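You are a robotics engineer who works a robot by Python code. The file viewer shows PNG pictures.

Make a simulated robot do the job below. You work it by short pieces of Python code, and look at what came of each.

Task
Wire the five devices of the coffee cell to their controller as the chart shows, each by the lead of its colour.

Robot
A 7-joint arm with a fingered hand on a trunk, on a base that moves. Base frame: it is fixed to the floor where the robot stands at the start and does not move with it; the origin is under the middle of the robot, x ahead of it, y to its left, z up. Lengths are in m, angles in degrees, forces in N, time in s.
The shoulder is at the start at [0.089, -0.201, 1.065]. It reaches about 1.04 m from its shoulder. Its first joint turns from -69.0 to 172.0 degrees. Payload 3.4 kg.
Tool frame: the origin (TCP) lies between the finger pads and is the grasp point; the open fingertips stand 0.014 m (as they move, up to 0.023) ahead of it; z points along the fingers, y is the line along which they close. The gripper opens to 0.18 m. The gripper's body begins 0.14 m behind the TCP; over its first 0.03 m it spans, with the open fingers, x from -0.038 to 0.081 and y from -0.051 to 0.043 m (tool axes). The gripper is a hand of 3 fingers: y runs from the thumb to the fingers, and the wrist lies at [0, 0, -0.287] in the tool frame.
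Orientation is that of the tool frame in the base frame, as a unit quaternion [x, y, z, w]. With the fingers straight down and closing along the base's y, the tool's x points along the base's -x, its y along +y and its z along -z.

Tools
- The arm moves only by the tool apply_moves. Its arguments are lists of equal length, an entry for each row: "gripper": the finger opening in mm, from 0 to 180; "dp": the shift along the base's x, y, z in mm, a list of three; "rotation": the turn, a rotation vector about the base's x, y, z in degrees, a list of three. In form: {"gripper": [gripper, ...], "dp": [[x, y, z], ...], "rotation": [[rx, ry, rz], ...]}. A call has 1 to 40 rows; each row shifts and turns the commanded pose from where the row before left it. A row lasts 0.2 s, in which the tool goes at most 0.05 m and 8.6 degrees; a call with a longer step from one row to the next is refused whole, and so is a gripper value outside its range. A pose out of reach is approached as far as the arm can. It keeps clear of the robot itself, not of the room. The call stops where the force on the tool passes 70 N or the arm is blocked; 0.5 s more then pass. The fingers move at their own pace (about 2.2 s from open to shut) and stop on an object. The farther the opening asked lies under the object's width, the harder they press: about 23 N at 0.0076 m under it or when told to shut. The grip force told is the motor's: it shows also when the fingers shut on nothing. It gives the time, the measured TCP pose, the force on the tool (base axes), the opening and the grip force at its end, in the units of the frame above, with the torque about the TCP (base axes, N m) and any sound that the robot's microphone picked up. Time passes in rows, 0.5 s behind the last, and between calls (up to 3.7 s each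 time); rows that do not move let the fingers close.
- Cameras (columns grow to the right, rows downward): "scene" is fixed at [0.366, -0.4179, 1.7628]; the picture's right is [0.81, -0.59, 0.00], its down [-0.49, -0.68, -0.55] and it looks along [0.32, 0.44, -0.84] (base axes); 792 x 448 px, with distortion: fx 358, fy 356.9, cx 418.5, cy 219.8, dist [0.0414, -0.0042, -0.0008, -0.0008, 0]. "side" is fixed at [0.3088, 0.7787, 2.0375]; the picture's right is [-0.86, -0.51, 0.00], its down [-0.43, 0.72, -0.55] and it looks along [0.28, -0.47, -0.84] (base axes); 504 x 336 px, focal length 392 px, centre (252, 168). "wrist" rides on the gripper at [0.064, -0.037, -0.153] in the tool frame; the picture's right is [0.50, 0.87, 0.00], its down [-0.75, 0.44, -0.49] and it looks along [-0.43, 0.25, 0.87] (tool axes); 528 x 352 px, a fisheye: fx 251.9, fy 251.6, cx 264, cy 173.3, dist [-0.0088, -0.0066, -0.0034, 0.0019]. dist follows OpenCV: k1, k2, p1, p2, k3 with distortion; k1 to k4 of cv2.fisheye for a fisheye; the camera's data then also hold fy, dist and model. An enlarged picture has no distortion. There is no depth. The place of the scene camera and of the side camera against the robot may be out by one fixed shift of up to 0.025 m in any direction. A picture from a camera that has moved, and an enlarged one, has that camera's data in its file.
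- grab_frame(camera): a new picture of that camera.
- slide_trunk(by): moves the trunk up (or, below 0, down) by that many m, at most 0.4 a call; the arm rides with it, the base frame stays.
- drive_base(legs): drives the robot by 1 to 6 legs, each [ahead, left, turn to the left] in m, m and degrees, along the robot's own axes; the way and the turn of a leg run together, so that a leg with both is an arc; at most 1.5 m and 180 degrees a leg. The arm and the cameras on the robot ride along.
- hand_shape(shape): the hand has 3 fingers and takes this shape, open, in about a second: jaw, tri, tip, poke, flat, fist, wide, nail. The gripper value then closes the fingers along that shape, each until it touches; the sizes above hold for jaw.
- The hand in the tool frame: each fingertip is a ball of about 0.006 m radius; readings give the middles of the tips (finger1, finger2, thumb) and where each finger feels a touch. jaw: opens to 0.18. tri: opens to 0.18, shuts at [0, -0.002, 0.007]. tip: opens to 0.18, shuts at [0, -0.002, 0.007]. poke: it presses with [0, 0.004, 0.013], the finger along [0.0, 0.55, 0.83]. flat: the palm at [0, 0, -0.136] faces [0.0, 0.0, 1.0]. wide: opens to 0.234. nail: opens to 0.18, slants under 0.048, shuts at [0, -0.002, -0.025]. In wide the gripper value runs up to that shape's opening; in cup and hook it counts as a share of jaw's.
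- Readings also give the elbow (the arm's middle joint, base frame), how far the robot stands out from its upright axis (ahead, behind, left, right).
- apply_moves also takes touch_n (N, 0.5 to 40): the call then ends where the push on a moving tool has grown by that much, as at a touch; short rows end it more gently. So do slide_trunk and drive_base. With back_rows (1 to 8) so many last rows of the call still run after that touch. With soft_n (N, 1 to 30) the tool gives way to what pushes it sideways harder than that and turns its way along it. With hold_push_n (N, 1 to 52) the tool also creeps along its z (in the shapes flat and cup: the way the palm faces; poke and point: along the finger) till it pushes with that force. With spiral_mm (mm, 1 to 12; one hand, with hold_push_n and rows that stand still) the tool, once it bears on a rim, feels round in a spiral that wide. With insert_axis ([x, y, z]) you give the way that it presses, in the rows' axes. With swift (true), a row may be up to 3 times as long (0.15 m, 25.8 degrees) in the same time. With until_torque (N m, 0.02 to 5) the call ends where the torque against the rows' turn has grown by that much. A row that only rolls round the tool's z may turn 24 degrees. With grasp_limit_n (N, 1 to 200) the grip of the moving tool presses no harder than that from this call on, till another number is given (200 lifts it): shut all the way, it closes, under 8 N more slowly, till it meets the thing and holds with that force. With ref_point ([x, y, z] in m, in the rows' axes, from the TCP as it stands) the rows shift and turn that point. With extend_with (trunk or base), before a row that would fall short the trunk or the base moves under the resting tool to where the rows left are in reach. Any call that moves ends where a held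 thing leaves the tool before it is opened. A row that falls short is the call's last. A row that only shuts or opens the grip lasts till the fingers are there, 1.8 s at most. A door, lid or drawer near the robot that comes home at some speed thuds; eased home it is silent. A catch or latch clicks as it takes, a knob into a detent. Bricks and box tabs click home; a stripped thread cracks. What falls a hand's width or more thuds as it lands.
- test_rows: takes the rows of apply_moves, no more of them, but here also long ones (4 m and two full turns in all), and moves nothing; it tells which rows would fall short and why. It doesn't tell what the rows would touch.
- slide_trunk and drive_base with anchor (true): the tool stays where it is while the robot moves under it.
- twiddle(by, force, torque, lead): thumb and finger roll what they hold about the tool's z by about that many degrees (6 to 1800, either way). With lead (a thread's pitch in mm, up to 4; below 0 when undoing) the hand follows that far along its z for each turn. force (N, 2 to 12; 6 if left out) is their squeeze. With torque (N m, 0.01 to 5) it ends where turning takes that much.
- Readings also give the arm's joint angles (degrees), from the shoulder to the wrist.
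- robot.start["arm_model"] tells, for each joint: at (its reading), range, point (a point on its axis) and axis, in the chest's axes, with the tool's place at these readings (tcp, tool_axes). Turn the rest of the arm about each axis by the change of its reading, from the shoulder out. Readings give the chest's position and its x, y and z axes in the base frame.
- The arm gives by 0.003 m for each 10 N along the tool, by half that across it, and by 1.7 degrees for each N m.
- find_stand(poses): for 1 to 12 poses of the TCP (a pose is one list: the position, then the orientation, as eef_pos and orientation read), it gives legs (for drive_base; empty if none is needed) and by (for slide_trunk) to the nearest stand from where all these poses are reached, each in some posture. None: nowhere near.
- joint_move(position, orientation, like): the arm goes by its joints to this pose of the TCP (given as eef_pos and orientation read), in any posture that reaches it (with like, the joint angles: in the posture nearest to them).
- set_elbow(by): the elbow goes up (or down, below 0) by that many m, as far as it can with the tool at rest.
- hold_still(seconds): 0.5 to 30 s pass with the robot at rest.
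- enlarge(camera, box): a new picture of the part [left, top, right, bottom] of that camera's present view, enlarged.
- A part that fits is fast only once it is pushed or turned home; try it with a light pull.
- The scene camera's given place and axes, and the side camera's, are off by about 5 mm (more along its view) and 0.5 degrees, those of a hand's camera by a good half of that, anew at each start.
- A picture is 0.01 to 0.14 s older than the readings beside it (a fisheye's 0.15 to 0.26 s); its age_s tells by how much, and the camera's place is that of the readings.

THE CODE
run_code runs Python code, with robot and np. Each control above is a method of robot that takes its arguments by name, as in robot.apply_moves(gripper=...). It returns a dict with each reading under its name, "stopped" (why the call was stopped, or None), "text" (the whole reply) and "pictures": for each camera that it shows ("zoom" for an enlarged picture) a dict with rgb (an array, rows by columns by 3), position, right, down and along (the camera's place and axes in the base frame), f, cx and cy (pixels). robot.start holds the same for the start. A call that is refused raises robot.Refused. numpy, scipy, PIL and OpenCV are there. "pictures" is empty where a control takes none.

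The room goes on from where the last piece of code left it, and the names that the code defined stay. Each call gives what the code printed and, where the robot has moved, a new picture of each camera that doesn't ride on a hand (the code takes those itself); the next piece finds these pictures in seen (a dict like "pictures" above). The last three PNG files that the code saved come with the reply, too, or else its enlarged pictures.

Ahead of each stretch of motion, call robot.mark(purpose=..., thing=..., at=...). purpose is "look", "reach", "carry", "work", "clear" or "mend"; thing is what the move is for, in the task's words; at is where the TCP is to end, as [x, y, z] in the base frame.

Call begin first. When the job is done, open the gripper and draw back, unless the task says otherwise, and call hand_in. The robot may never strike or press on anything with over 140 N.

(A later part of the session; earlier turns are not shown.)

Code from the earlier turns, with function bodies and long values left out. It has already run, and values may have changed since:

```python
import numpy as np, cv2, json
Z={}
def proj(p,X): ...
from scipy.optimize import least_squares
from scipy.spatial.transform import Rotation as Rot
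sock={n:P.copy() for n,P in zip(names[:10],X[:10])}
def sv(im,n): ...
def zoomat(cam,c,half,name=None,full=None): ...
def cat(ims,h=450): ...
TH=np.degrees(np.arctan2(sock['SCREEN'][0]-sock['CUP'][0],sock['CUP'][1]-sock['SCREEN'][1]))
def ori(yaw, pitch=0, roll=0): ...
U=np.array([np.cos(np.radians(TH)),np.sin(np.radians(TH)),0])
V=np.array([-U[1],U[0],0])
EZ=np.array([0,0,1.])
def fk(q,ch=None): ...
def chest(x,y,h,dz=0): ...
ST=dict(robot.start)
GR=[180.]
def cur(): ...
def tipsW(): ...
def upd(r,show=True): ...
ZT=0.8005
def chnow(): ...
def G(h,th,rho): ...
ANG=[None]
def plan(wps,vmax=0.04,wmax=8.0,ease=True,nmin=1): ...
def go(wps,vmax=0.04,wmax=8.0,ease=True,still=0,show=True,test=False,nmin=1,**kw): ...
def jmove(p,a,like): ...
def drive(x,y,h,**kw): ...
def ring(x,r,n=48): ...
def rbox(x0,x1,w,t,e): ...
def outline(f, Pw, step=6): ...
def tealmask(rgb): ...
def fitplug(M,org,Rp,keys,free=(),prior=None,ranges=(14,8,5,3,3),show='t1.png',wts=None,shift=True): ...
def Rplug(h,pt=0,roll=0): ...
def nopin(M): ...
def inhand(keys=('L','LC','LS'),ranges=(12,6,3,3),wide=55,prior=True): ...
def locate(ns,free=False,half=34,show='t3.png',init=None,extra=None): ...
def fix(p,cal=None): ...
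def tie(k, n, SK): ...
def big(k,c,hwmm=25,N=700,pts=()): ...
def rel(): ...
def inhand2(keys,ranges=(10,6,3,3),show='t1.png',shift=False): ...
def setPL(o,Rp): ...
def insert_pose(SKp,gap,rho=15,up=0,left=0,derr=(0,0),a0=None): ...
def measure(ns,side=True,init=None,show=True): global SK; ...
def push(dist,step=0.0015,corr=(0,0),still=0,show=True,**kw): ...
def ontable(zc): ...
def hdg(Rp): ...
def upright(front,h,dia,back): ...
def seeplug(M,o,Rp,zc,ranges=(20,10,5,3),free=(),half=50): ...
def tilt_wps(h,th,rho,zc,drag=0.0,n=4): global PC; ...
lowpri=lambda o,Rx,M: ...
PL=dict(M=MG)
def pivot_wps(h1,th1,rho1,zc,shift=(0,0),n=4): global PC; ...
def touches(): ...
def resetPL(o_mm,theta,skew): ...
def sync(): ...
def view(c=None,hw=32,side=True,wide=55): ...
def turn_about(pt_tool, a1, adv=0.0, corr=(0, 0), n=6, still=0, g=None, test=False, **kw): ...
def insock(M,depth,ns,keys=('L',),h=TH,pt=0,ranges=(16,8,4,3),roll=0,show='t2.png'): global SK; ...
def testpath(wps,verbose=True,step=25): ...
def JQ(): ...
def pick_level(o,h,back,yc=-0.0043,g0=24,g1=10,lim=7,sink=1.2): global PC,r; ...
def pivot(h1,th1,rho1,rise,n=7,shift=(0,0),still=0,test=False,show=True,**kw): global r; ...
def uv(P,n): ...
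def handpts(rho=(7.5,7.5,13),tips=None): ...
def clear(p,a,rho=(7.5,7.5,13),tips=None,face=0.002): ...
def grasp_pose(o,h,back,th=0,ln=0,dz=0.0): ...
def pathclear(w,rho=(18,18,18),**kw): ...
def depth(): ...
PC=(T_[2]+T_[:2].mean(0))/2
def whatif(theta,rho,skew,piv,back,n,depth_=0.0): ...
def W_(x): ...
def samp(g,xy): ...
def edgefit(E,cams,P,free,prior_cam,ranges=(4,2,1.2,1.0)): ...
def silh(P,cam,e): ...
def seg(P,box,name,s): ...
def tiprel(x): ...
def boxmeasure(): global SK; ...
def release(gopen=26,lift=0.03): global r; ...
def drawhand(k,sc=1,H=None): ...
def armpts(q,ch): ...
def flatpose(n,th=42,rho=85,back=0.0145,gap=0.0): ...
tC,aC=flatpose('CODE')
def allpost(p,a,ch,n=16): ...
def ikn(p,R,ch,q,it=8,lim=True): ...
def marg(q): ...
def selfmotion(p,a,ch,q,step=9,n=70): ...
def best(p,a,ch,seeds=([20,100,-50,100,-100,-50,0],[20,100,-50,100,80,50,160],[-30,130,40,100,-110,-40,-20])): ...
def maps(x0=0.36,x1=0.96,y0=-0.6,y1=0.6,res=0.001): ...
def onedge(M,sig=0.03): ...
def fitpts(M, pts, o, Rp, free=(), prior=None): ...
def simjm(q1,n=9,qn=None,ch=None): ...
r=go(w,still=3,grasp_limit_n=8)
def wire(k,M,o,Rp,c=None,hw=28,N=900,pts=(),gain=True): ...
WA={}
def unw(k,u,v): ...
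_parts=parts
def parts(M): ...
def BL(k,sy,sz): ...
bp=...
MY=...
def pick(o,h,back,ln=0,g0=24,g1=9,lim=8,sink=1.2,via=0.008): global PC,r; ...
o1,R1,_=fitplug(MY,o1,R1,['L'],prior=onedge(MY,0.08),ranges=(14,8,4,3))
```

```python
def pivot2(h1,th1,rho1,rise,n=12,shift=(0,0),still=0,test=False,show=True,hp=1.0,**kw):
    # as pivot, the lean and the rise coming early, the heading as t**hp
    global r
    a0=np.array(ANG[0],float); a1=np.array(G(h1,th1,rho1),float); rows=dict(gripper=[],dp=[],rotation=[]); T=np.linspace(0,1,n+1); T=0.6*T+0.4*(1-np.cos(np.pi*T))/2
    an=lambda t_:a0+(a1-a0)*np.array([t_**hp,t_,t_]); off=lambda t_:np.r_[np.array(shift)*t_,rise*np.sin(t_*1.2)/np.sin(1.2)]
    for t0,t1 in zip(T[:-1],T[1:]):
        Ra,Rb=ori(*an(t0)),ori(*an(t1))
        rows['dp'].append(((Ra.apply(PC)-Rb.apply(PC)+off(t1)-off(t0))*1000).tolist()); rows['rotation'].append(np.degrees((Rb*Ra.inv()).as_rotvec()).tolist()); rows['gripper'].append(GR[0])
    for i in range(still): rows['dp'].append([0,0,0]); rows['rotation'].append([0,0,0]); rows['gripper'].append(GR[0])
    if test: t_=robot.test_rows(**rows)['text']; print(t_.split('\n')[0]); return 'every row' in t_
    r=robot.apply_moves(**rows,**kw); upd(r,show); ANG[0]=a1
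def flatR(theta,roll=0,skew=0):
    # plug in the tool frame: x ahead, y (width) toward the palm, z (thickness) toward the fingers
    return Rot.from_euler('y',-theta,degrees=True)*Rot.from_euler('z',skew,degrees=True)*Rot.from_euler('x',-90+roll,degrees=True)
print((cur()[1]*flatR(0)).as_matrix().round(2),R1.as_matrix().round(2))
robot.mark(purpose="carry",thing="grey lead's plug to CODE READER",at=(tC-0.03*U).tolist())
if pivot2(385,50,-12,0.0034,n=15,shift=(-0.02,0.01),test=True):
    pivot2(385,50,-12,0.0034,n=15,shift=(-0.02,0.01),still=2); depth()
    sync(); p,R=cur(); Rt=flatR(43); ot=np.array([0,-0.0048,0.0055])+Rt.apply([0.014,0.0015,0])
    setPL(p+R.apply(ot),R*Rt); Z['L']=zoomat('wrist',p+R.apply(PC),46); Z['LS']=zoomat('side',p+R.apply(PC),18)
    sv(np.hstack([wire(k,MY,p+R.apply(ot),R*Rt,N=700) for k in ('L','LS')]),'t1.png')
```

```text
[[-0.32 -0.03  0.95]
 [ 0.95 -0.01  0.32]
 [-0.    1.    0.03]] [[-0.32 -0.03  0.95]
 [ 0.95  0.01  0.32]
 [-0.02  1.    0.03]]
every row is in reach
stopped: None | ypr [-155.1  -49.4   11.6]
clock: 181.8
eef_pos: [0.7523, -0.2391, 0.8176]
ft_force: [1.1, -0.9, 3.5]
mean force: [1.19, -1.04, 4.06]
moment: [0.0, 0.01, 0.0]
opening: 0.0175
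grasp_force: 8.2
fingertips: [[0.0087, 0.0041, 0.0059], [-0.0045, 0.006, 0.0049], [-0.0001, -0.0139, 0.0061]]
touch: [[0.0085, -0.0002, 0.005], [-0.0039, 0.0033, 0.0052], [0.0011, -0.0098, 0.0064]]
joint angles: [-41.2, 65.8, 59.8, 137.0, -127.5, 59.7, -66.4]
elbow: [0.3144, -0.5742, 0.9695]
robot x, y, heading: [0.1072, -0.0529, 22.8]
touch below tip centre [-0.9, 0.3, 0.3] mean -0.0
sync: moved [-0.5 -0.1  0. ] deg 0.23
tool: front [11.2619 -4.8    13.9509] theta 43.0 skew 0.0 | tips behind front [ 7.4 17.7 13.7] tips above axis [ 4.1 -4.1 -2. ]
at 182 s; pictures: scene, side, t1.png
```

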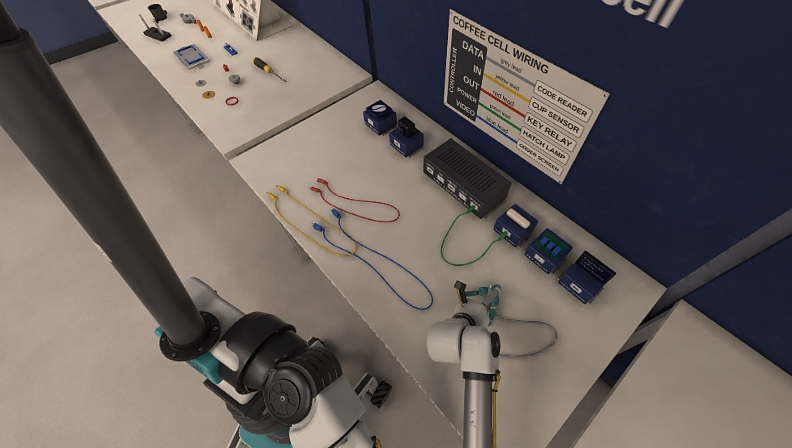

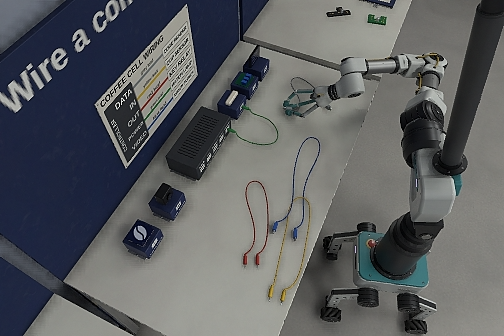

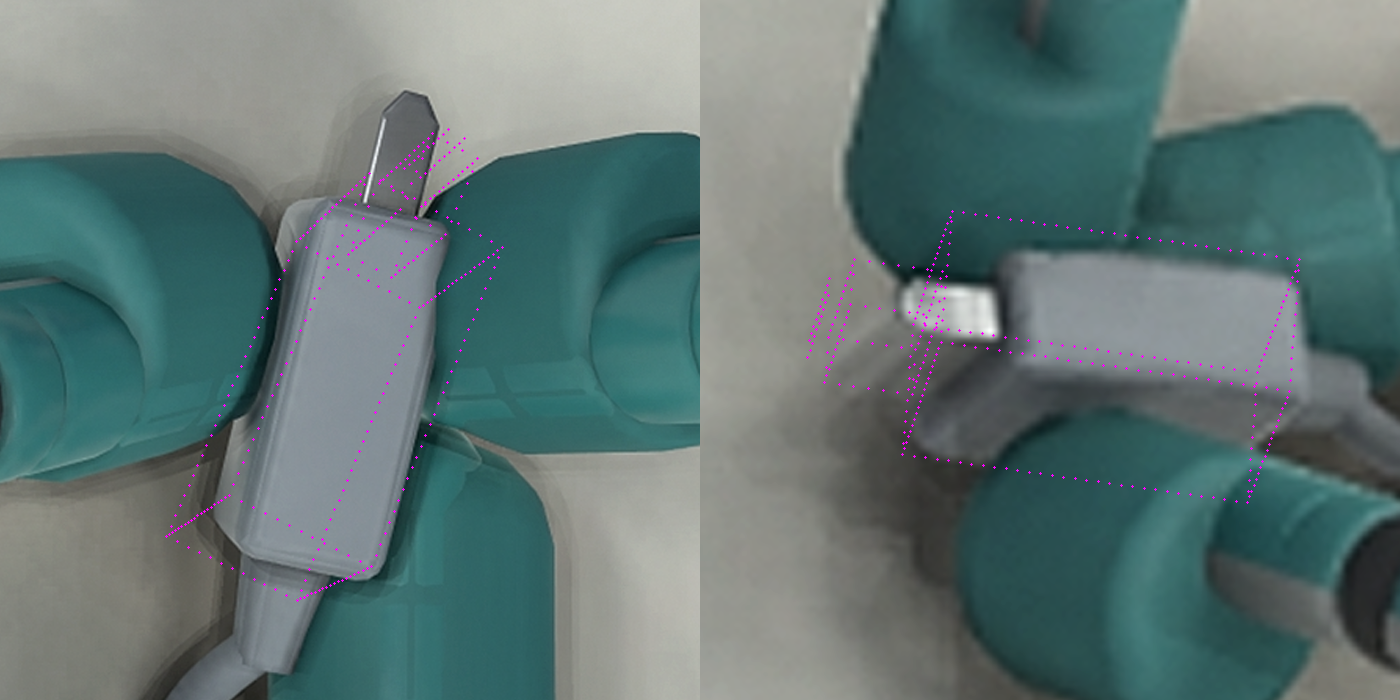

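```python
def flatinfo():
    Rt=PL['R']; d=Rt.apply([1,0,0]); n=Rt.apply([0,0,1]); th=np.degrees(np.arctan2(d[2],d[0])); sk=np.degrees(np.arcsin(d[1])); R0f=flatR(th,0,sk); ro=np.degrees((R0f.inv()*Rt).as_rotvec()[0])
    print('theta %.1f skew %.1f roll %.1f | hand elevation with the plug flat %.1f'%(th,sk,ro,np.degrees(np.arcsin(n[2]))))
    T_=np.array(ST['fingertips']); print('tips in plug frame (ahead,width,thick)',(Rt.inv().apply(T_-PL['o'])*1000).round(1).tolist())
def gripprior(w=0.0007):
    p,R=cur(); T_=p+R.apply(np.array(ST['fingertips'])-[0.001,0.001,0.001])
    def f(o_,Rx,Mx):
        z=Rx.inv().apply(T_-o_)[:,2]; return [(z[0]-z[1])/0.001,((z[0]+z[1])/2+z[2])/2/w]
    return f
bp=[(*unw('L',365,203),BL(0,1,-1)),(*unw('L',418,215),BL(0,1,1)),(*unw('L',383,112),BL(1,1,-1)),(*unw('L',438,128),BL(1,1,1)),(*unw('L',406,91),BL(2,1,-1)),(*unw('L',427,97),BL(2,1,1)),
    (*unw('L',268,671),lambda M:np.array([-M['L']-M['lb'],0.8,0])),(*unw('L',375,577),lambda M:np.array([-M['L']+0.8,M['W']/2-0.8,M['T']/2-0.7])),(*unw('L',287,203),lambda M:np.array([-0.8,-M['W']/2+0.8,-M['T']/2+0.7])),(*unw('L',218,508),lambda M:np.array([-M['L']+1,-M['W']/2+0.8,-M['T']/2+0.6]))]
ob,Rb,_=fitpts(MY,bp,p+R.apply(ot),R*Rt); setPL(ob,Rb); flatinfo()
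ob,Rb,_=fitplug(MY,ob,Rb,['L','LS'],ranges=(6,4,3),shift=True); setPL(ob,Rb); flatinfo()
```

```text
res 1.0 {}
tool: front [14.8984 -8.8854  8.1645] theta 21.7 skew -14.4 | tips behind front [ 9.6 22.3 13. ] tips above axis [-0.2 -4.1 -3.6]
theta 21.7 skew -14.4 roll 0.2 | hand elevation with the plug flat 5.4
tips in plug frame (ahead,width,thick) [[-9.6, -0.2, 10.9], [-22.3, -4.1, 9.7], [-13.0, -3.7, -8.5]]
front [ 0.7619 -0.2236  0.822 ] heading 45.2 pitch 22.3 width axis rise 60.4 pts [64, 14] med res 0.23 offs mm [[0.1, 1.1]] {}
tool: front [15.0029 -8.8046  7.8846] theta 22.9 skew -13.6 | tips behind front [ 9.4 22.1 13. ] tips above axis [-0.6 -4.8 -4.2]
theta 22.9 skew -13.6 roll -1.0 | hand elevation with the plug flat 4.3
tips in plug frame (ahead,width,thick) [[-9.4, -0.8, 11.0], [-22.1, -5.0, 9.8], [-13.0, -4.1, -8.5]]
at 182 s; pictures: t1.png
```

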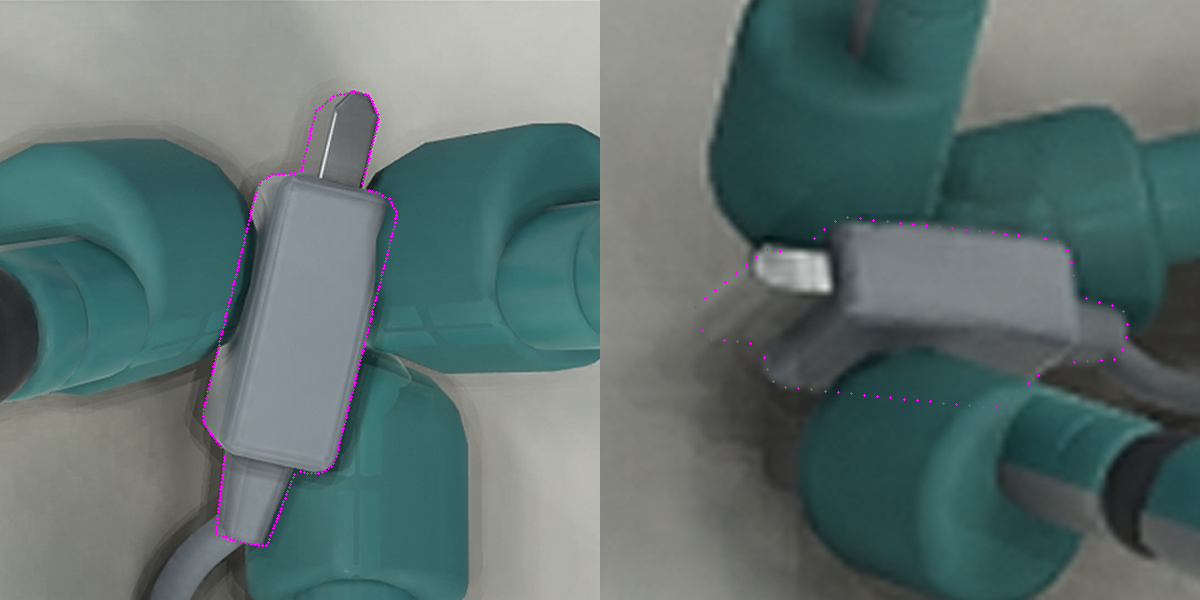

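```python
def angles_of(R,a0): return least_squares(lambda a:(ori(*a)*R.inv()).as_rotvec(),a0).x
def flat_target(SKp,gap,Rt,ot,elev=0.0,pitch=0.0,yaw=0.0,M=None,left=0,up=0):
    # plug flat (thumb side up): y to the right, z down; elev lifts the hand's side
    M=M or PL['M']; Rw=Rplug(TH+yaw,pitch,180-elev); R=Rw*Rt.inv(); tip=ot+Rt.apply([M['lp']/1000,0,0])
    return SKp-gap*U+left*V+up*EZ-R.apply(tip),angles_of(R,G(366,40,85))
BOX={'CTRL':('VIDEO',0.135,0.040),'LAMP':('LAMP',0.045,0.020),'RELAY':('RELAY',0.045,0.020),'SCREEN':('SCREEN',0.045,0.020),'CODE':('CODE',0.045,0.020),'CUP':('CUP',0.045,0.020)}
def handpts(rho=(7.5,7.5,13),tips=None):
    out=[]
    for i,az in enumerate((30,150,-90)):
        e=np.array([np.cos(np.radians(az)),np.sin(np.radians(az)),0]); t=e*rho[i]+[0,0,6] if tips is None else np.array(tips[i])*1000; r0=t@e
        j=e*(r0*0.9+27.8)+[0,0,-25.5]; k=e*(54.5+0.45*r0)+[0,0,-73]; b=e*35+[0,0,-140]
        for s in np.linspace(0,1,12): out.append(np.r_[t+(j-t)*s,6+5*s,i])
        for s in np.linspace(0,1,10)[1:]: out.append(np.r_[j+(k-j)*s,11-2.5*s,i]); out.append(np.r_[k+(b-k)*s,8.5,i])
    out=np.array(out); out[:,:4]/=1000; return out
piv=np.array([0.001,-0.005,0.0055])
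for sk,ro in ((-13,0),(-5,0)):
  for th in (23,30,36,42):
    Rt=flatR(th,ro,sk); ot=piv+Rt.apply([0.0135,0.004,0])
    for n in ('CODE','DATA'):
        t_,a_=flat_target(sock[n]+0.0015*U,-0.0088,Rt,ot,elev=2); print(sk,th,n,a_.round(0),clear(t_,a_,tips=ST['fingertips']),'wrist z',round((t_+ori(*a_).apply([0,0,-0.21]))[2]-ZT,3))
```

```text
-13 23 CODE [105.  58. -77.] {'CODE': (np.float64(-7.4), 0), 'table': np.float64(-2.4)} wrist z 0.061
-13 23 DATA [105.  58. -77.] {'CTRL': (np.float64(-7.4), 0), 'table': np.float64(-2.5)} wrist z 0.061
-13 30 CODE [105.  51. -77.] {'CODE': (np.float64(-2.5), 0), 'table': np.float64(0.2)} wrist z 0.066
-13 30 DATA [105.  51. -77.] {'CTRL': (np.float64(-2.4), 0), 'table': np.float64(0.1)} wrist z 0.066
-13 36 CODE [105.  45. -77.] {'CODE': (np.float64(1.9), 0), 'table': np.float64(2.3)} wrist z 0.07
-13 36 DATA [105.  45. -77.] {'CTRL': (np.float64(1.9), 0), 'table': np.float64(2.3)} wrist z 0.07
-13 42 CODE [105.  39. -77.] {'CODE': (np.float64(4.2), 0), 'table': np.float64(4.5)} wrist z 0.073
-13 42 DATA [105.  39. -77.] {'CTRL': (np.float64(4.2), 0), 'table': np.float64(4.5)} wrist z 0.073
-5 23 CODE [118.  45. -85.] {'CODE': (np.float64(-10.9), 0), 'table': np.float64(-1.1)} wrist z 0.049
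-5 23 DATA [118.  45. -85.] {'CTRL': (np.float64(-10.9), 0), 'table': np.float64(-1.1)} wrist z 0.049
-5 30 CODE [118.  38. -85.] {'CODE': (np.float64(-5.9), 0), 'table': np.float64(-0.0)} wrist z 0.051
-5 30 DATA [118.  38. -85.] {'CTRL': (np.float64(-5.9), 0), 'table': np.float64(-0.1)} wrist z 0.051
-5 36 CODE [118.  32. -85.] {'CODE': (np.float64(-1.4), 0), 'table': np.float64(0.8)} wrist z 0.052
-5 36 DATA [118.  32. -85.] {'CTRL': (np.float64(-1.4), 0), 'table': np.float64(0.8)} wrist z 0.052
-5 42 CODE [118.  26. -85.] {'CODE': (np.float64(2.8), 0), 'table': np.float64(1.6)} wrist z 0.053
-5 42 DATA [118.  26. -85.] {'CTRL': (np.float64(2.8), 0), 'table': np.float64(1.6)} wrist z 0.053
at 182 s; pictures: none, as the robot has not moved
```

```python
p,R=cur(); H=handpts(tips=ST['fingertips']); P=p+R.apply(H[:,:3]); c=(P[:,2]-ZT-H[:,3])*1000; n=len(H)//3
print('tips',((tipsW()[:,2]-ZT)*1000).round(1)); print('joint clearances',[round(c[i*n+11],1) for i in range(3)],'knees',[round(c[i*n+n-2],1) for i in range(3)])
print('plug low',min((ob+Rb.apply(P_))[:,2].min() for P_ in parts(MY))-ZT)
```

```text
tips [20.7 11.9 10.4]
joint clearances [np.float64(49.5), np.float64(3.9), np.float64(14.2)] knees [np.float64(98.9), np.float64(23.7), np.float64(42.8)]
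plug low 0.00249469112570333
at 182 s; pictures: none, as the robot has not moved
```

```python
r=robot.apply_moves(gripper=[9]*7,dp=[[0,0,-0.8]]*4+[[0,0,0]]*3,rotation=[[0,0,0]]*7,grasp_limit_n=3.5); upd(r); depth()
def flathand(keys=('L',),ranges=(14,8,4,3),wide=46,prior=None,show='t1.png',init=None):
    sync(); p,R=cur()
    if init is not None: PL['R'],PL['o']=init
    o=p+R.apply(PL['o']); Rp=R*PL['R']; c=o-Rp.apply([0.012,0,0]); Z['L']=zoomat('wrist',c,wide)
    if 'LS' in keys: Z['LS']=zoomat('side',c,18)
    if 'LC' in keys: Z['LC']=zoomat('scene',c,16)
    o,Rp,_=fitplug(PL['M'],o,Rp,list(keys),ranges=ranges,shift=True,prior=prior,show=show); setPL(o,Rp); flatinfo(); return o,Rp
Rt=flatR(36,0,-12); ob,Rb=flathand(('L','LS'),ranges=(24,14,8,4,3),init=(Rt,piv+Rt.apply([0.0135,0.004,0])))
print('tips',((tipsW()[:,2]-ZT)*1000).round(1))
```

```text
stopped: None | ypr [-155.2  -49.4   11.7]
clock: 183.3
eef_pos: [0.7526, -0.2386, 0.8157]
ft_force: [-0.5, -0.8, 3.0]
mean force: [0.23, -0.39, 3.14]
moment: [-0.02, 0.02, 0.03]
opening: 0.0162
grasp_force: 3.1
fingertips: [[0.0086, 0.0047, 0.0058], [-0.0062, 0.0061, 0.004], [0.0003, -0.0132, 0.0062]]
touch: [[0.0091, 0.0013, 0.0054], [-0.0131, 0.0064, 0.0059], [0.0001, -0.0101, 0.0055]]
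joint angles: [-41.2, 65.8, 59.4, 137.0, -127.9, 59.5, -66.3]
elbow: [0.3175, -0.5771, 0.9663]
robot x, y, heading: [0.1073, -0.0529, 22.8]
touch below tip centre [-0.4, 1.9, -0.7] mean 0.03
sync: moved [-0.5 -0.  -1.1] deg 0.21
front [ 0.7644 -0.2247  0.8179] heading 35.4 pitch 16.3 width axis rise 68.6 pts [61, 16] med res 0.22 offs mm [[0.1, 0.1]] {}
tool: front [14.6498 -6.6498  9.822 ] theta 31.3 skew -6.5 | tips behind front [ 8.5 22.1 13.3] tips above axis [ 0.3 -5.9 -4.4]
theta 31.3 skew -6.5 roll 0.1 | hand elevation with the plug flat 3.5
tips in plug frame (ahead,width,thick) [[-8.5, 0.3, 10.5], [-22.1, -5.8, 10.3], [-13.3, -4.4, -8.1]]
tips [17.8  8.2  7.7]
at 183 s; pictures: scene, side, t1.png
```

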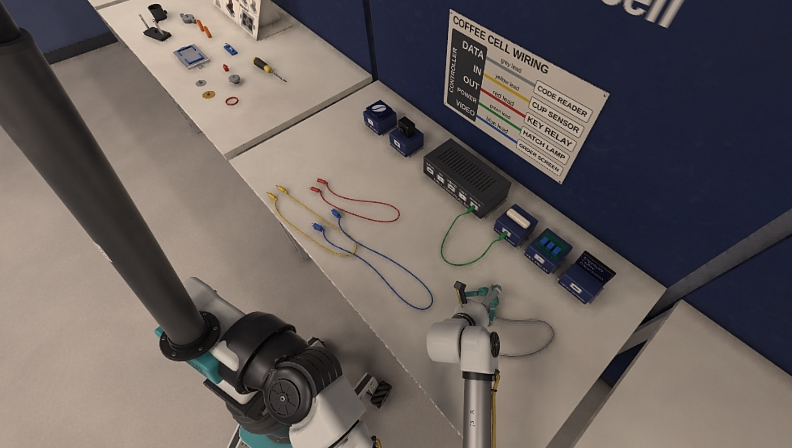

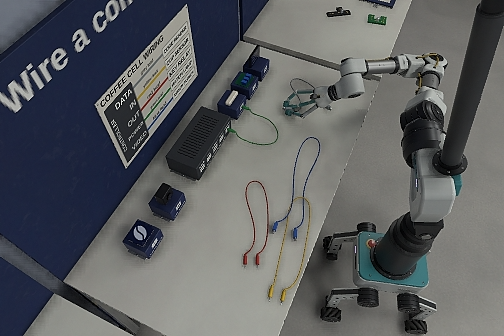

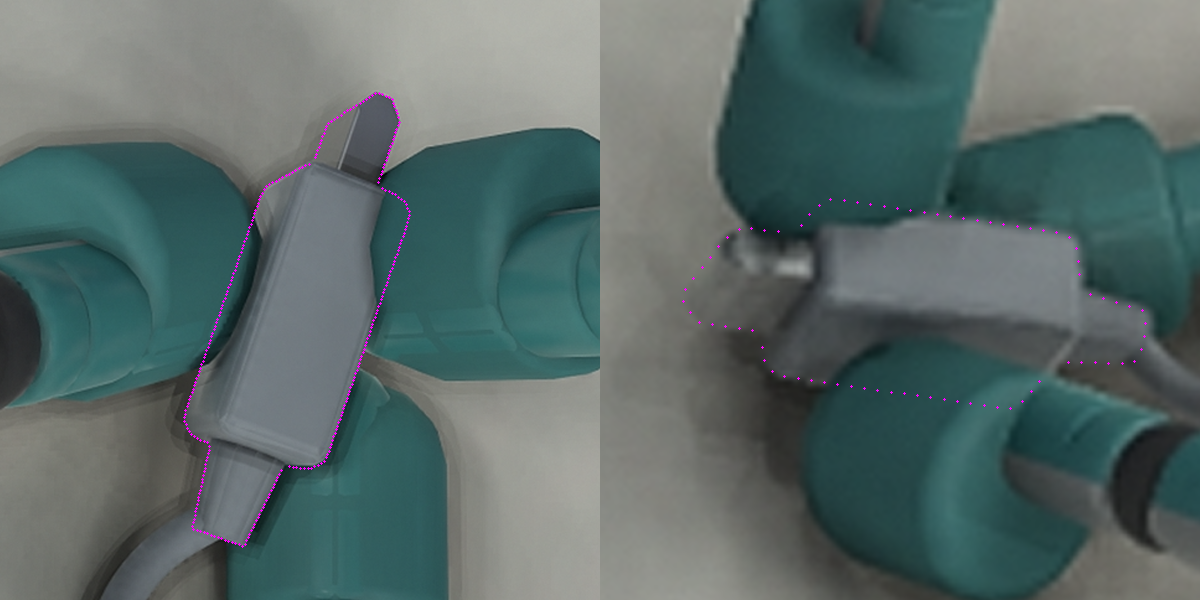

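```python
PC=np.array(ST['fingertips'])[2]
a1=G(385,56,-20); H=handpts(tips=ST['fingertips']); P=ori(*a1).apply(H[:,:3]-PC); c=(P[:,2]+0.0075-H[:,3])*1000; print([round(c[i*n+11],1) for i in range(3)],[round(c[i*n],1) for i in range(3)])
if pivot2(385,56,-20,0.0,n=4,test=True):
    pivot2(385,56,-20,0.0,n=4,still=3); depth()
    Rt=flatR(37,0,-6); ob,Rb=flathand(('L','LS'),ranges=(20,12,8,4,3),init=(Rt,piv+Rt.apply([0.0135,0.004,0])))
    print('tips',((tipsW()[:,2]-ZT)*1000).round(1))
```

```text
[np.float64(48.4), np.float64(-0.4), np.float64(3.9)] [np.float64(14.3), np.float64(4.2), np.float64(1.5)]
every row is in reach
stopped: None | ypr [-155.2  -55.5   19.5]
clock: 184.8
eef_pos: [0.7503, -0.2374, 0.8151]
ft_force: [0.6, 0.2, 2.2]
mean force: [0.14, 0.3, 2.37]
moment: [0.05, -0.03, 0.02]
opening: 0.0138
grasp_force: 3.2
fingertips: [[0.0073, 0.006, 0.0053], [-0.0061, 0.0062, 0.0058], [-0.0007, -0.0114, 0.0073]]
touch: [[0.0065, 0.0026, 0.0049], [-0.0056, 0.0024, 0.0052], [-0.001, -0.0103, 0.0087]]
joint angles: [-41.3, 62.4, 55.6, 142.1, -141.5, 56.7, -65.5]
elbow: [0.2974, -0.5735, 0.9543]
robot x, y, heading: [0.1072, -0.0529, 22.8]
touch below tip centre [-0.4, -0.6, 1.4] mean 0.45
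sync: moved [ 0.   0.6 -0.9] deg 0.37
front [ 0.7633 -0.2228  0.817 ] heading 35.3 pitch 13.0 width axis rise 67.1 pts [69, 22] med res 0.27 offs mm [[0.1, -0.7]] {}
tool: front [14.1601 -5.8558 11.812 ] theta 39.9 skew -5.1 | tips behind front [10.5 20.4 13.7] tips above axis [ 0.6 -8.4 -6.1]
theta 39.9 skew -5.1 roll 2.4 | hand elevation with the plug flat 5.1
tips in plug frame (ahead,width,thick) [[-10.5, 1.1, 10.9], [-20.4, -7.9, 10.6], [-13.7, -6.3, -6.5]]
tips [18.6  8.   5.5]
at 185 s; pictures: scene, side, t1.png
```

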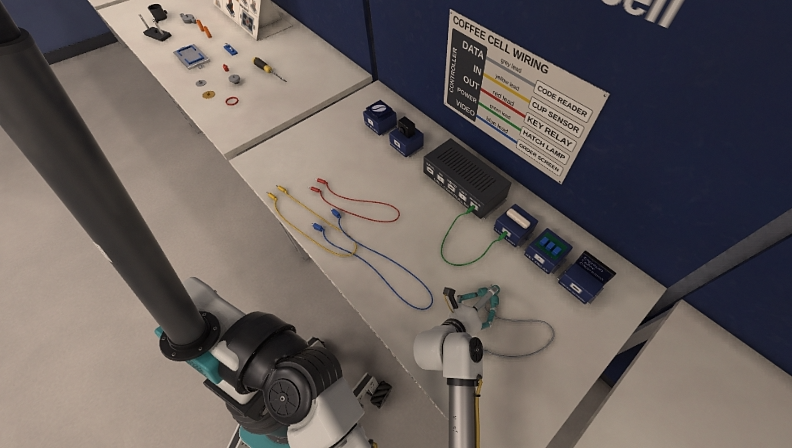

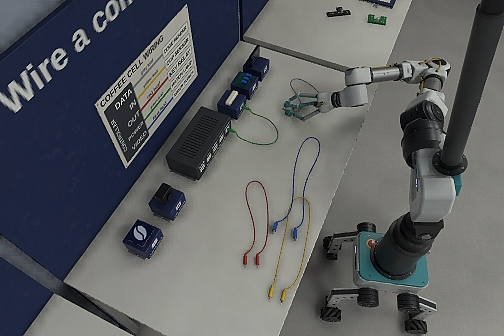

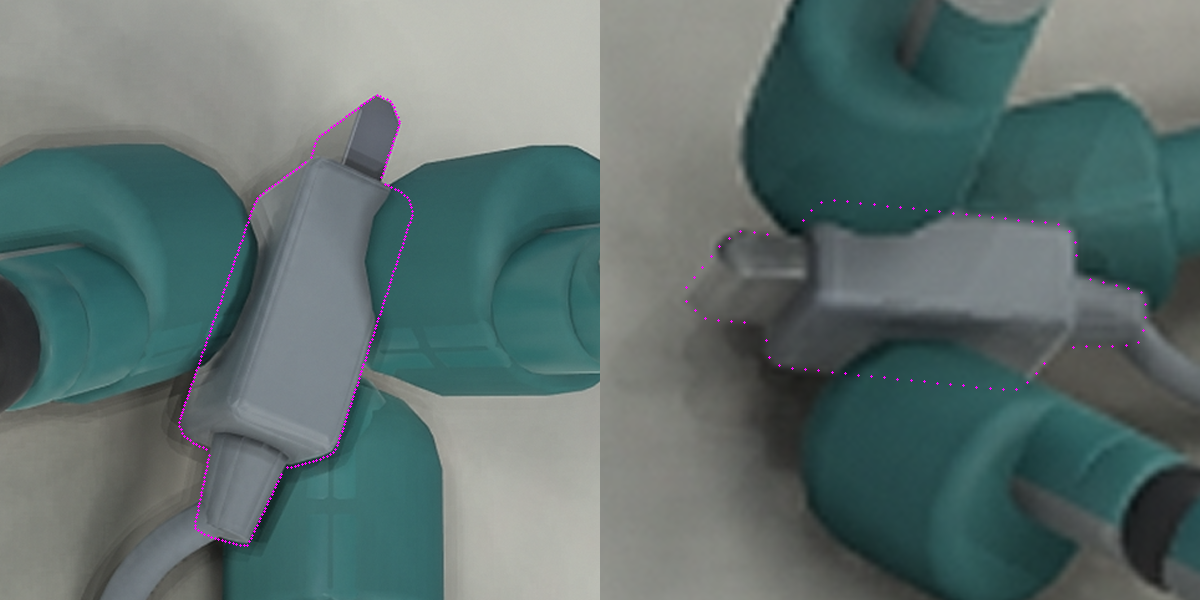

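```python
p,R=cur()
w=[(p+np.array([0,0,0.012]),G(385,54,-17),None),(np.array([0.69,-0.21,0.875]),G(378,44,0),None)]
if go(w,vmax=0.025,wmax=6,test=True):
    r=go(w,vmax=0.025,wmax=6,still=3,grasp_limit_n=12); depth()
    ob,Rb=flathand(('L','LS'),ranges=(20,12,8,4,3))
```

```text
6 every row is in reach
stopped: None | ypr [-162.3  -44.     0.1]
clock: 186.7
eef_pos: [0.6914, -0.2111, 0.8757]
ft_force: [0.4, 0.4, -0.6]
mean force: [0.1, 0.01, -0.17]
moment: [-0.01, 0.03, -0.01]
opening: 0.0123
grasp_force: 10.3
fingertips: [[0.0052, 0.0048, 0.0051], [-0.0042, 0.0054, 0.0052], [-0.0003, -0.0125, 0.0058]]
touch: [-, [-0.0034, 0.0041, 0.0054], [-0.0006, -0.01, 0.006]]
joint angles: [-34.4, 69.3, 67.1, 142.9, -112.9, 77.2, -51.1]
elbow: [0.3443, -0.5724, 0.9827]
robot x, y, heading: [0.1073, -0.0529, 22.8]
touch below tip centre [None, 0.2, 0.2] mean None
sync: moved [ 1.5 -1.3 -0.6] deg 0.20
front [ 0.7086 -0.2012  0.8761] heading 23.2 pitch 6.5 width axis rise 83.5 pts [73, 16] med res 0.32 offs mm [[1.5, 0.3]] {}
tool: front [13.8696 -5.9246 12.0019] theta 37.6 skew -5.3 | tips behind front [12.  19.4 14.3] tips above axis [ 0.2 -5.6 -3.7]
theta 37.6 skew -5.3 roll 1.0 | hand elevation with the plug flat 4.0
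tips in plug frame (ahead,width,thick) [[-12.0, 0.3, 9.6], [-19.4, -5.5, 9.7], [-14.3, -3.9, -7.9]]
at 187 s; pictures: scene, side, t1.png
```

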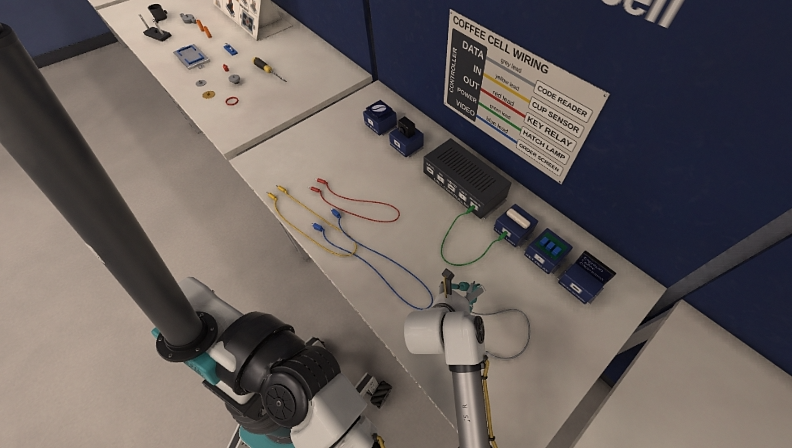

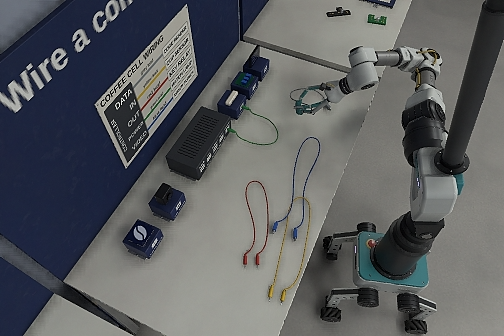

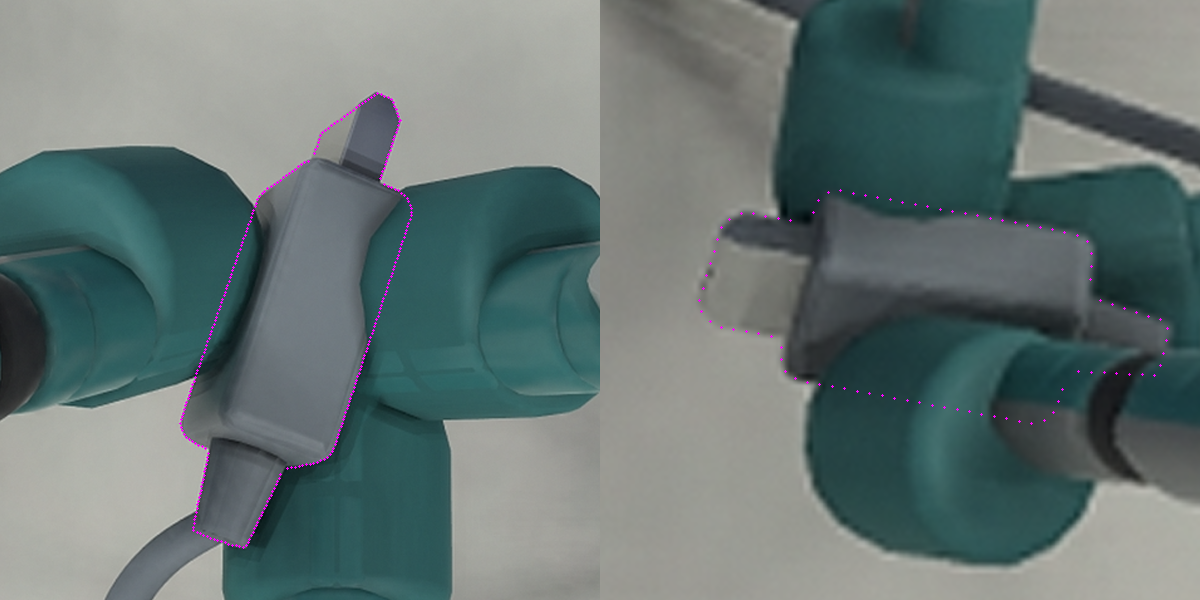

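```python
def flat_target(SKp,gap,Rt=None,ot=None,elev=0.0,pitch=0.0,yaw=0.0,left=0,up=0):
    Rt=PL['R'] if Rt is None else Rt; ot=PL['o'] if ot is None else ot
    R=Rplug(TH+yaw,pitch,180-elev)*Rt.inv(); tip=ot+Rt.apply([PL['M']['lp']/1000,0,0])
    return SKp-gap*U+left*V+up*EZ-R.apply(tip),R
def clearR(p,R,tips=None,face=0.0015):
    H=handpts(tips=ST['fingertips'] if tips is None else tips); P=np.array(p)+R.apply(H[:,:3]); res={}
    for n,(s,hw,top) in BOX.items():
        d=P-sock[s]; q=np.c_[np.maximum(np.maximum(face-d@U,d@U-0.09),0),np.maximum(np.abs(d@V)-hw,0),np.maximum(d[:,2]-top,0)]; c=np.linalg.norm(q,axis=1)-H[:,3]
        if c.min()<0.02: res[n]=(round(float(c.min())*1000,1),int(H[c.argmin(),4]))
    c=P[:,2]-ZT-H[:,3]; m=H[:,3]>0.0075; res['table']=round(float(c[m].min())*1000,1)
    res['palm']=round(float(min((p+R.apply([x,y,z]))[2] for x,y in ((0.038,0.043),(-0.038,0.043),(0,0.045)) for z in (-0.14,-0.187))-ZT)*1000,1); res['wrist']=round(float((p+R.apply([0,0,-0.2]))[2]-ZT-0.044)*1000,1); return res
def selfR(p,R,ch,q,step=9,n=40):
    q,err=ikn(p,R,ch,np.array(q,float),60); out=[]
    if err>0.002: return out
    for sg in (1,-1):
        qq=q.copy(); prev=None
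        for i in range(n):
            J=fk(qq,ch)[2]; nv=np.linalg.svd(J)[2][-1]; nv*=(sg if prev is None else np.sign(nv@prev)); prev=nv
            qq,err=ikn(p,R,ch,qq+nv*step,4); qw=(qq+180)%360-180
            if marg(qw)>0: A=armpts(qw,ch); out.append((qw,marg(qw),A['el'][2],A['B'][2]-ZT))
    return out
for el,pt_ in ((0,0),(2,0),(3,-1.5)):
    t_,R_=flat_target(sock['CODE']+0.0015*U,-0.0088,elev=el,pitch=pt_); print(el,pt_,clearR(t_,R_),R_.apply([0,0,1]).round(2))
t_,R_=flat_target(sock['CODE']+0.0015*U,0.05,elev=3,pitch=-1,up=0.03)
for st in ((0.10,0.33,22.8,0.2),(0.10,0.30,22.8,0.25),(0.10,0.30,35,0.2)):
    o=[x for x in selfR(t_,R_,chest(*st),[40,60,-61,80,-140,-31,17],step=14,n=14) if x[1]>10 and x[2]>1.0 and x[3]>0.085]
    o.sort(key=lambda x:np.abs(x[0]-JQ()).sum()); print(st); [print('  ',x[0].round(0),round(x[2],2),round(x[3]-0.03,3)) for x in o[:8:2]]
```

```text
0 0 {'CODE': (1.6, 0), 'table': 0.6, 'palm': 0.4, 'wrist': 5.8} [ 0.52  0.85 -0.07]
2 0 {'CODE': (1.6, 0), 'table': 3.7, 'palm': 4.8, 'wrist': 11.4} [ 0.52  0.85 -0.1 ]
3 -1.5 {'CODE': (2.1, 0), 'table': 6.2, 'palm': 9.8, 'wrist': 18.0} [ 0.51  0.85 -0.13]
(0.1, 0.33, 22.8, 0.2)
   [  27.   67.  -46.   95. -151.  -22.   32.] 1.1 0.103
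   [  46.   70.  -72.   92. -131.  -29.   18.] 1.13 0.088
   [  61.   70.  -92.   91. -121.  -35.   12.] 1.15 0.082
   [  76.   68. -113.   90. -112.  -41.    7.] 1.17 0.077
(0.1, 0.3, 22.8, 0.25)
   [  33.   60.  -56.   87. -147.  -25.   25.] 1.12 0.096
   [  51.   62.  -82.   84. -126.  -34.   12.] 1.15 0.082
   [  64.   61. -102.   83. -114.  -41.    6.] 1.18 0.075
   [  77.   58. -123.   82. -103.  -49.    3.] 1.2 0.072
(0.1, 0.3, 35, 0.2)
   [  -7.   69.  -15.   98. -140.  -25.   21.] 1.12 0.092
   [  -2.   71.  -23.   97. -132.  -28.   15.] 1.13 0.086
   [  11.   76.  -42.   95. -121.  -34.    8.] 1.15 0.078
   [  36.   79.  -73.   95. -112.  -41.    4.] 1.17 0.072
at 187 s; pictures: none, as the robot has not moved
```

```python
robot.mark(purpose="carry",thing="grey lead's plug to CODE READER",at=t_.tolist())
r=robot.slide_trunk(by=0.2); upd(r)
r=drive(0.10,0.30,35); depth()
maps()
```

```text
stopped: None | ypr [-162.3  -43.8   -0. ]
clock: 190.0
eef_pos: [0.6913, -0.2103, 1.0725]
ft_force: [-0.3, 0.7, -0.9]
moment: [0.04, -0.01, -0.01]
opening: 0.0123
grasp_force: 10.9
fingertips: [[0.0045, 0.0049, 0.0059], [-0.0056, 0.0052, 0.0055], [-0.0003, -0.0125, 0.0058]]
touch: [-, [-0.0026, 0.0032, 0.0049], [-0.0006, -0.0097, 0.0056]]
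joint angles: [-12.7, 72.0, 33.4, 135.1, -118.5, 81.3, -51.6]
elbow: [0.3558, -0.5704, 1.1627]
robot x, y, heading: [0.1072, -0.0529, 22.8]
stopped: None | ypr [-149.7  -43.8   -0.1]
clock: 193.0
eef_pos: [0.7012, 0.2757, 1.0749]
ft_force: [-0.1, 0.1, -0.2]
moment: [0.0, 0.0, 0.03]
opening: 0.0123
grasp_force: 10.5
fingertips: [[0.0045, 0.0049, 0.0059], [-0.0056, 0.0052, 0.0055], [-0.0003, -0.0125, 0.0058]]
touch: [-, [-0.0031, 0.003, 0.004], [0.0002, -0.0094, 0.0061]]
joint angles: [-12.7, 72.1, 33.5, 135.1, -118.5, 81.4, -51.6]
elbow: [0.4551, -0.1474, 1.1631]
robot x, y, heading: [0.0965, 0.2992, 35.8]
touch below tip centre [None, -1.5, 0.3] mean None
at 193 s; pictures: scene, side, t1.png
```

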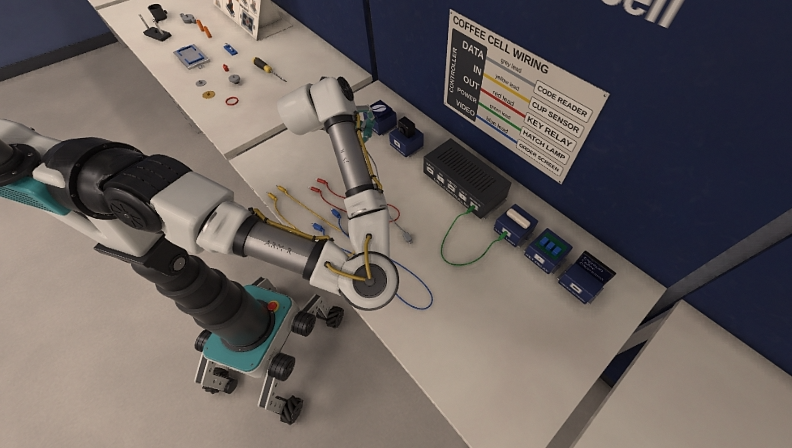

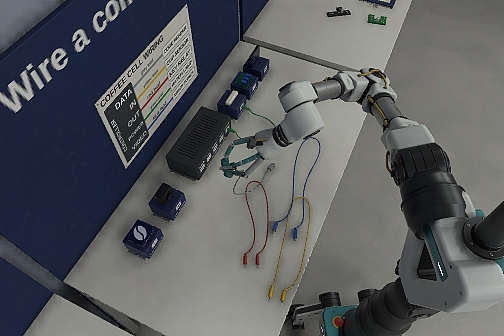

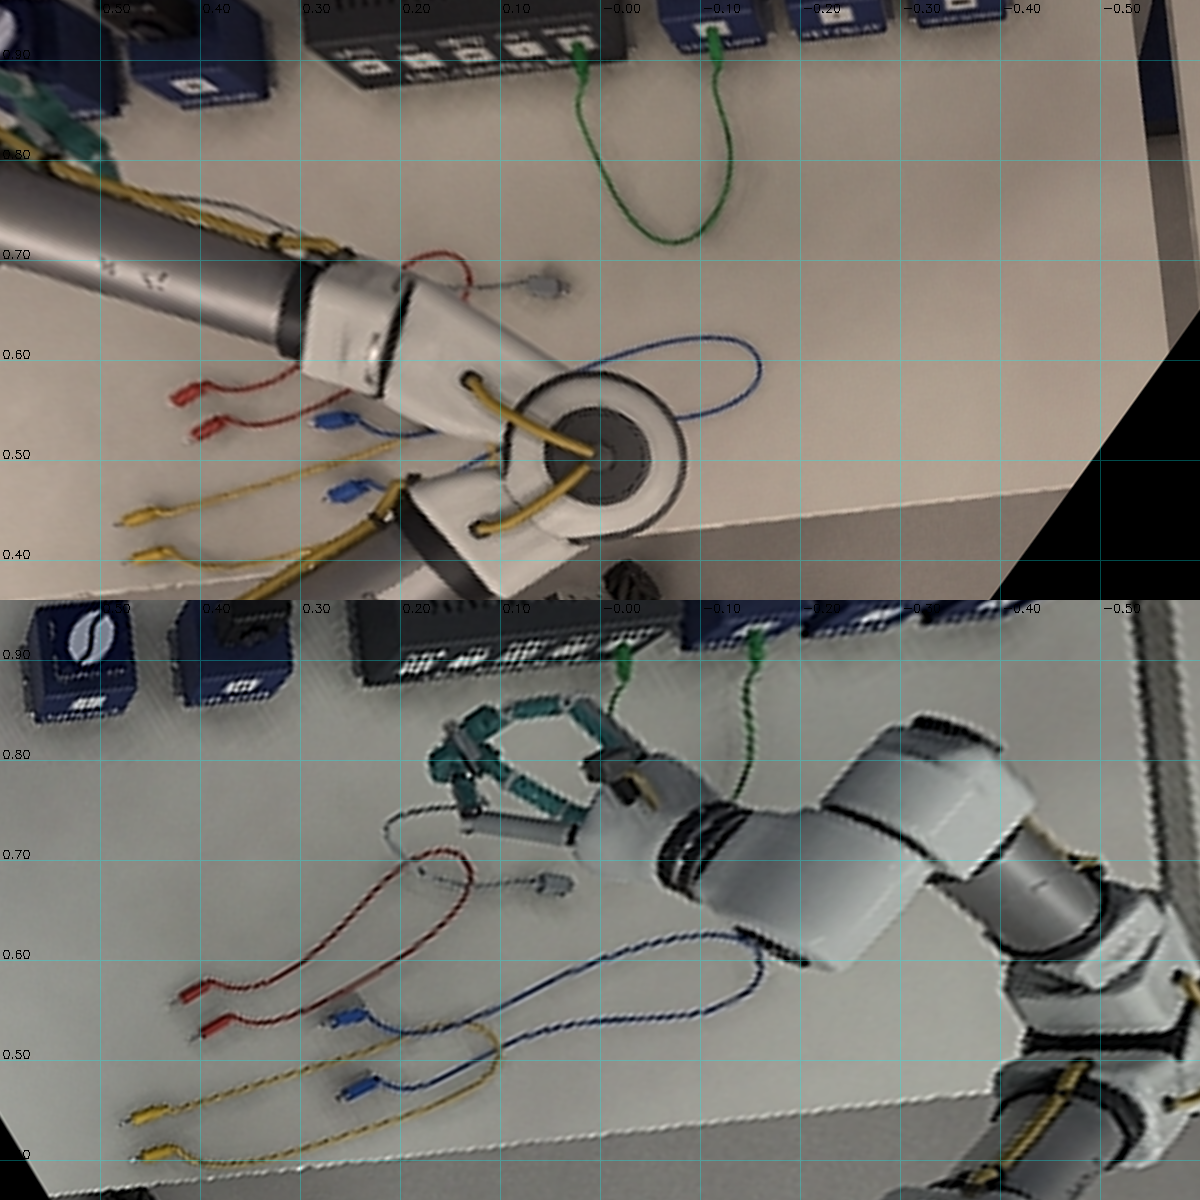

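```python
ob,Rb=flathand(('L',),ranges=(12,8,4,3))
c=np.array([0.675,0.05,0.808]); sv(np.hstack([cv2.resize(zoomat(cam,c,14)['rgb'],None,fx=s_,fy=s_) for cam,s_ in (('scene',0.75),('side',1))]),'t2.png')
t_,R_=flat_target(sock['CODE']+0.0015*U,0.045,elev=3,pitch=-1,up=0.03)
o=[x for x in selfR(t_,R_,chnow(),[0,70,-20,97,-135,-27,17],step=6,n=10) if x[1]>10 and x[2]>1.0 and x[3]>0.105]
o.sort(key=lambda x:np.abs(x[0]-JQ()).sum()); [print('  ',x[0].round(0),round(x[2],2),round(x[3]-0.03,3)) for x in o[:12:2]]
simjm(o[0][0])
```

```text
sync: moved [ 2.3 -0.6 -0.9] deg 0.33
front [0.7161 0.2892 1.0753] heading 34.1 pitch 7.7 width axis rise 82.2 pts [64] med res 0.29 offs mm [] {}
tool: front [13.8655 -5.789  11.5852] theta 36.4 skew -3.6 | tips behind front [11.6 19.9 14.4] tips above axis [-1.  -6.6 -3.7]
theta 36.4 skew -3.6 roll 2.0 | hand elevation with the plug flat 3.7
tips in plug frame (ahead,width,thick) [[-11.6, -0.6, 10.0], [-19.9, -6.3, 10.0], [-14.4, -4.0, -7.5]]
Traceback (most recent call last):
  File "code161", line 2, in <module>
    c=np.array([0.675,0.05,0.808]); sv(np.hstack([cv2.resize(zoomat(cam,c,14)['rgb'],None,fx=s_,fy=s_) for cam,s_ in (('scene',0.75),('side',1))]),'t2.png')
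                                       ~~~~~~~~~^^^^^^^^^^^^^^^^^^^^^^^^^^^^^^^^^^^^^^^^^^^^^^^^^^^^^^^^^^^^^^^^^^^^^^^^^^^^^^^^^^^^^^^^^^^^^^^^^^
ValueError: all the input array dimensions except for the concatenation axis must match exactly, but along dimension 0, the array at index 0 has size 335 and the array at index 1 has size 336
at 193 s; pictures: t1.png
```

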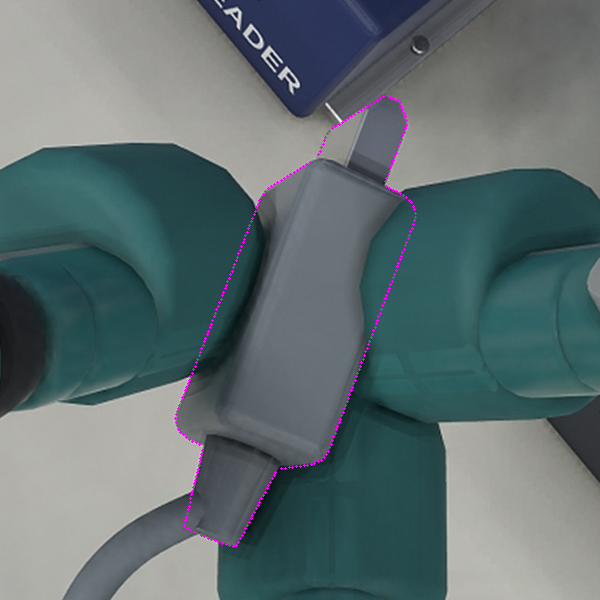

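```python
c=np.array([0.675,0.05,0.808]); Z['A1']=zoomat('scene',c,14); Z['A2']=zoomat('side',c,14); sv(cat([Z['A1']['rgb'],Z['A2']['rgb']],450),'t2.png')
t_,R_=flat_target(sock['CODE']+0.0015*U,0.045,elev=3,pitch=-1,up=0.03)
o=[x for x in selfR(t_,R_,chnow(),[0,70,-20,97,-135,-27,17],step=6,n=10) if x[1]>10 and x[2]>1.0 and x[3]>0.105]
o.sort(key=lambda x:np.abs(x[0]-JQ()).sum()); [print('  ',x[0].round(0),round(x[2],2),round(x[3]-0.03,3)) for x in o[:12:2]]
simjm(o[0][0])
```

```text
[   2.   68.  -30.   90. -148.  -24.   30.] 1.11 0.102
   [   6.   69.  -37.   89. -141.  -26.   25.] 1.12 0.097
   [  11.   71.  -44.   88. -135.  -28.   21.] 1.13 0.093
   [  17.   72.  -52.   87. -130.  -30.   18.] 1.13 0.089
   [  23.   73.  -61.   87. -126.  -32.   16.] 1.14 0.086
   [  30.   74.  -70.   86. -122.  -35.   13.] 1.15 0.084
   [0.697 0.277 1.078] z-axis [ 0.6   0.35 -0.72] elbow [ 0.45 -0.15  1.16] A [0.52 0.18 1.28] B [0.58 0.15 1.31] lowest 1.061
   [0.736 0.308 1.064] z-axis [ 0.62  0.44 -0.65] elbow [ 0.45 -0.15  1.15] A [0.56 0.18 1.25] B [0.61 0.15 1.28] lowest 1.047
   [0.772 0.332 1.046] z-axis [ 0.63  0.52 -0.57] elbow [ 0.46 -0.14  1.15] A [0.59 0.18 1.21] B [0.64 0.15 1.24] lowest 1.024
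   [0.802 0.349 1.023] z-axis [ 0.65  0.58 -0.49] elbow [ 0.46 -0.14  1.14] A [0.61 0.18 1.16] B [0.67 0.15 1.19] lowest 0.999
   [0.822 0.361 0.997] z-axis [ 0.66  0.64 -0.4 ] elbow [ 0.46 -0.13  1.13] A [0.63 0.18 1.11] B [0.68 0.14 1.14] lowest 0.97
   [0.832 0.367 0.967] z-axis [ 0.65  0.69 -0.32] elbow [ 0.46 -0.13  1.12] A [0.65 0.17 1.06] B [0.69 0.14 1.09] lowest 0.937
   [0.829 0.37  0.934] z-axis [ 0.62  0.74 -0.24] elbow [ 0.46 -0.13  1.12] A [0.65 0.16 1.  ] B [0.7  0.12 1.03] lowest 0.903
   [0.814 0.369 0.9  ] z-axis [ 0.57  0.8  -0.18] elbow [ 0.46 -0.12  1.11] A [0.65 0.14 0.95] B [0.7  0.11 0.98] lowest 0.87
   [0.785 0.363 0.866] z-axis [ 0.5   0.86 -0.12] elbow [ 0.46 -0.12  1.11] A [0.64 0.12 0.9 ] B [0.69 0.09 0.93] lowest 0.838
at 193 s; pictures: t2.png
```

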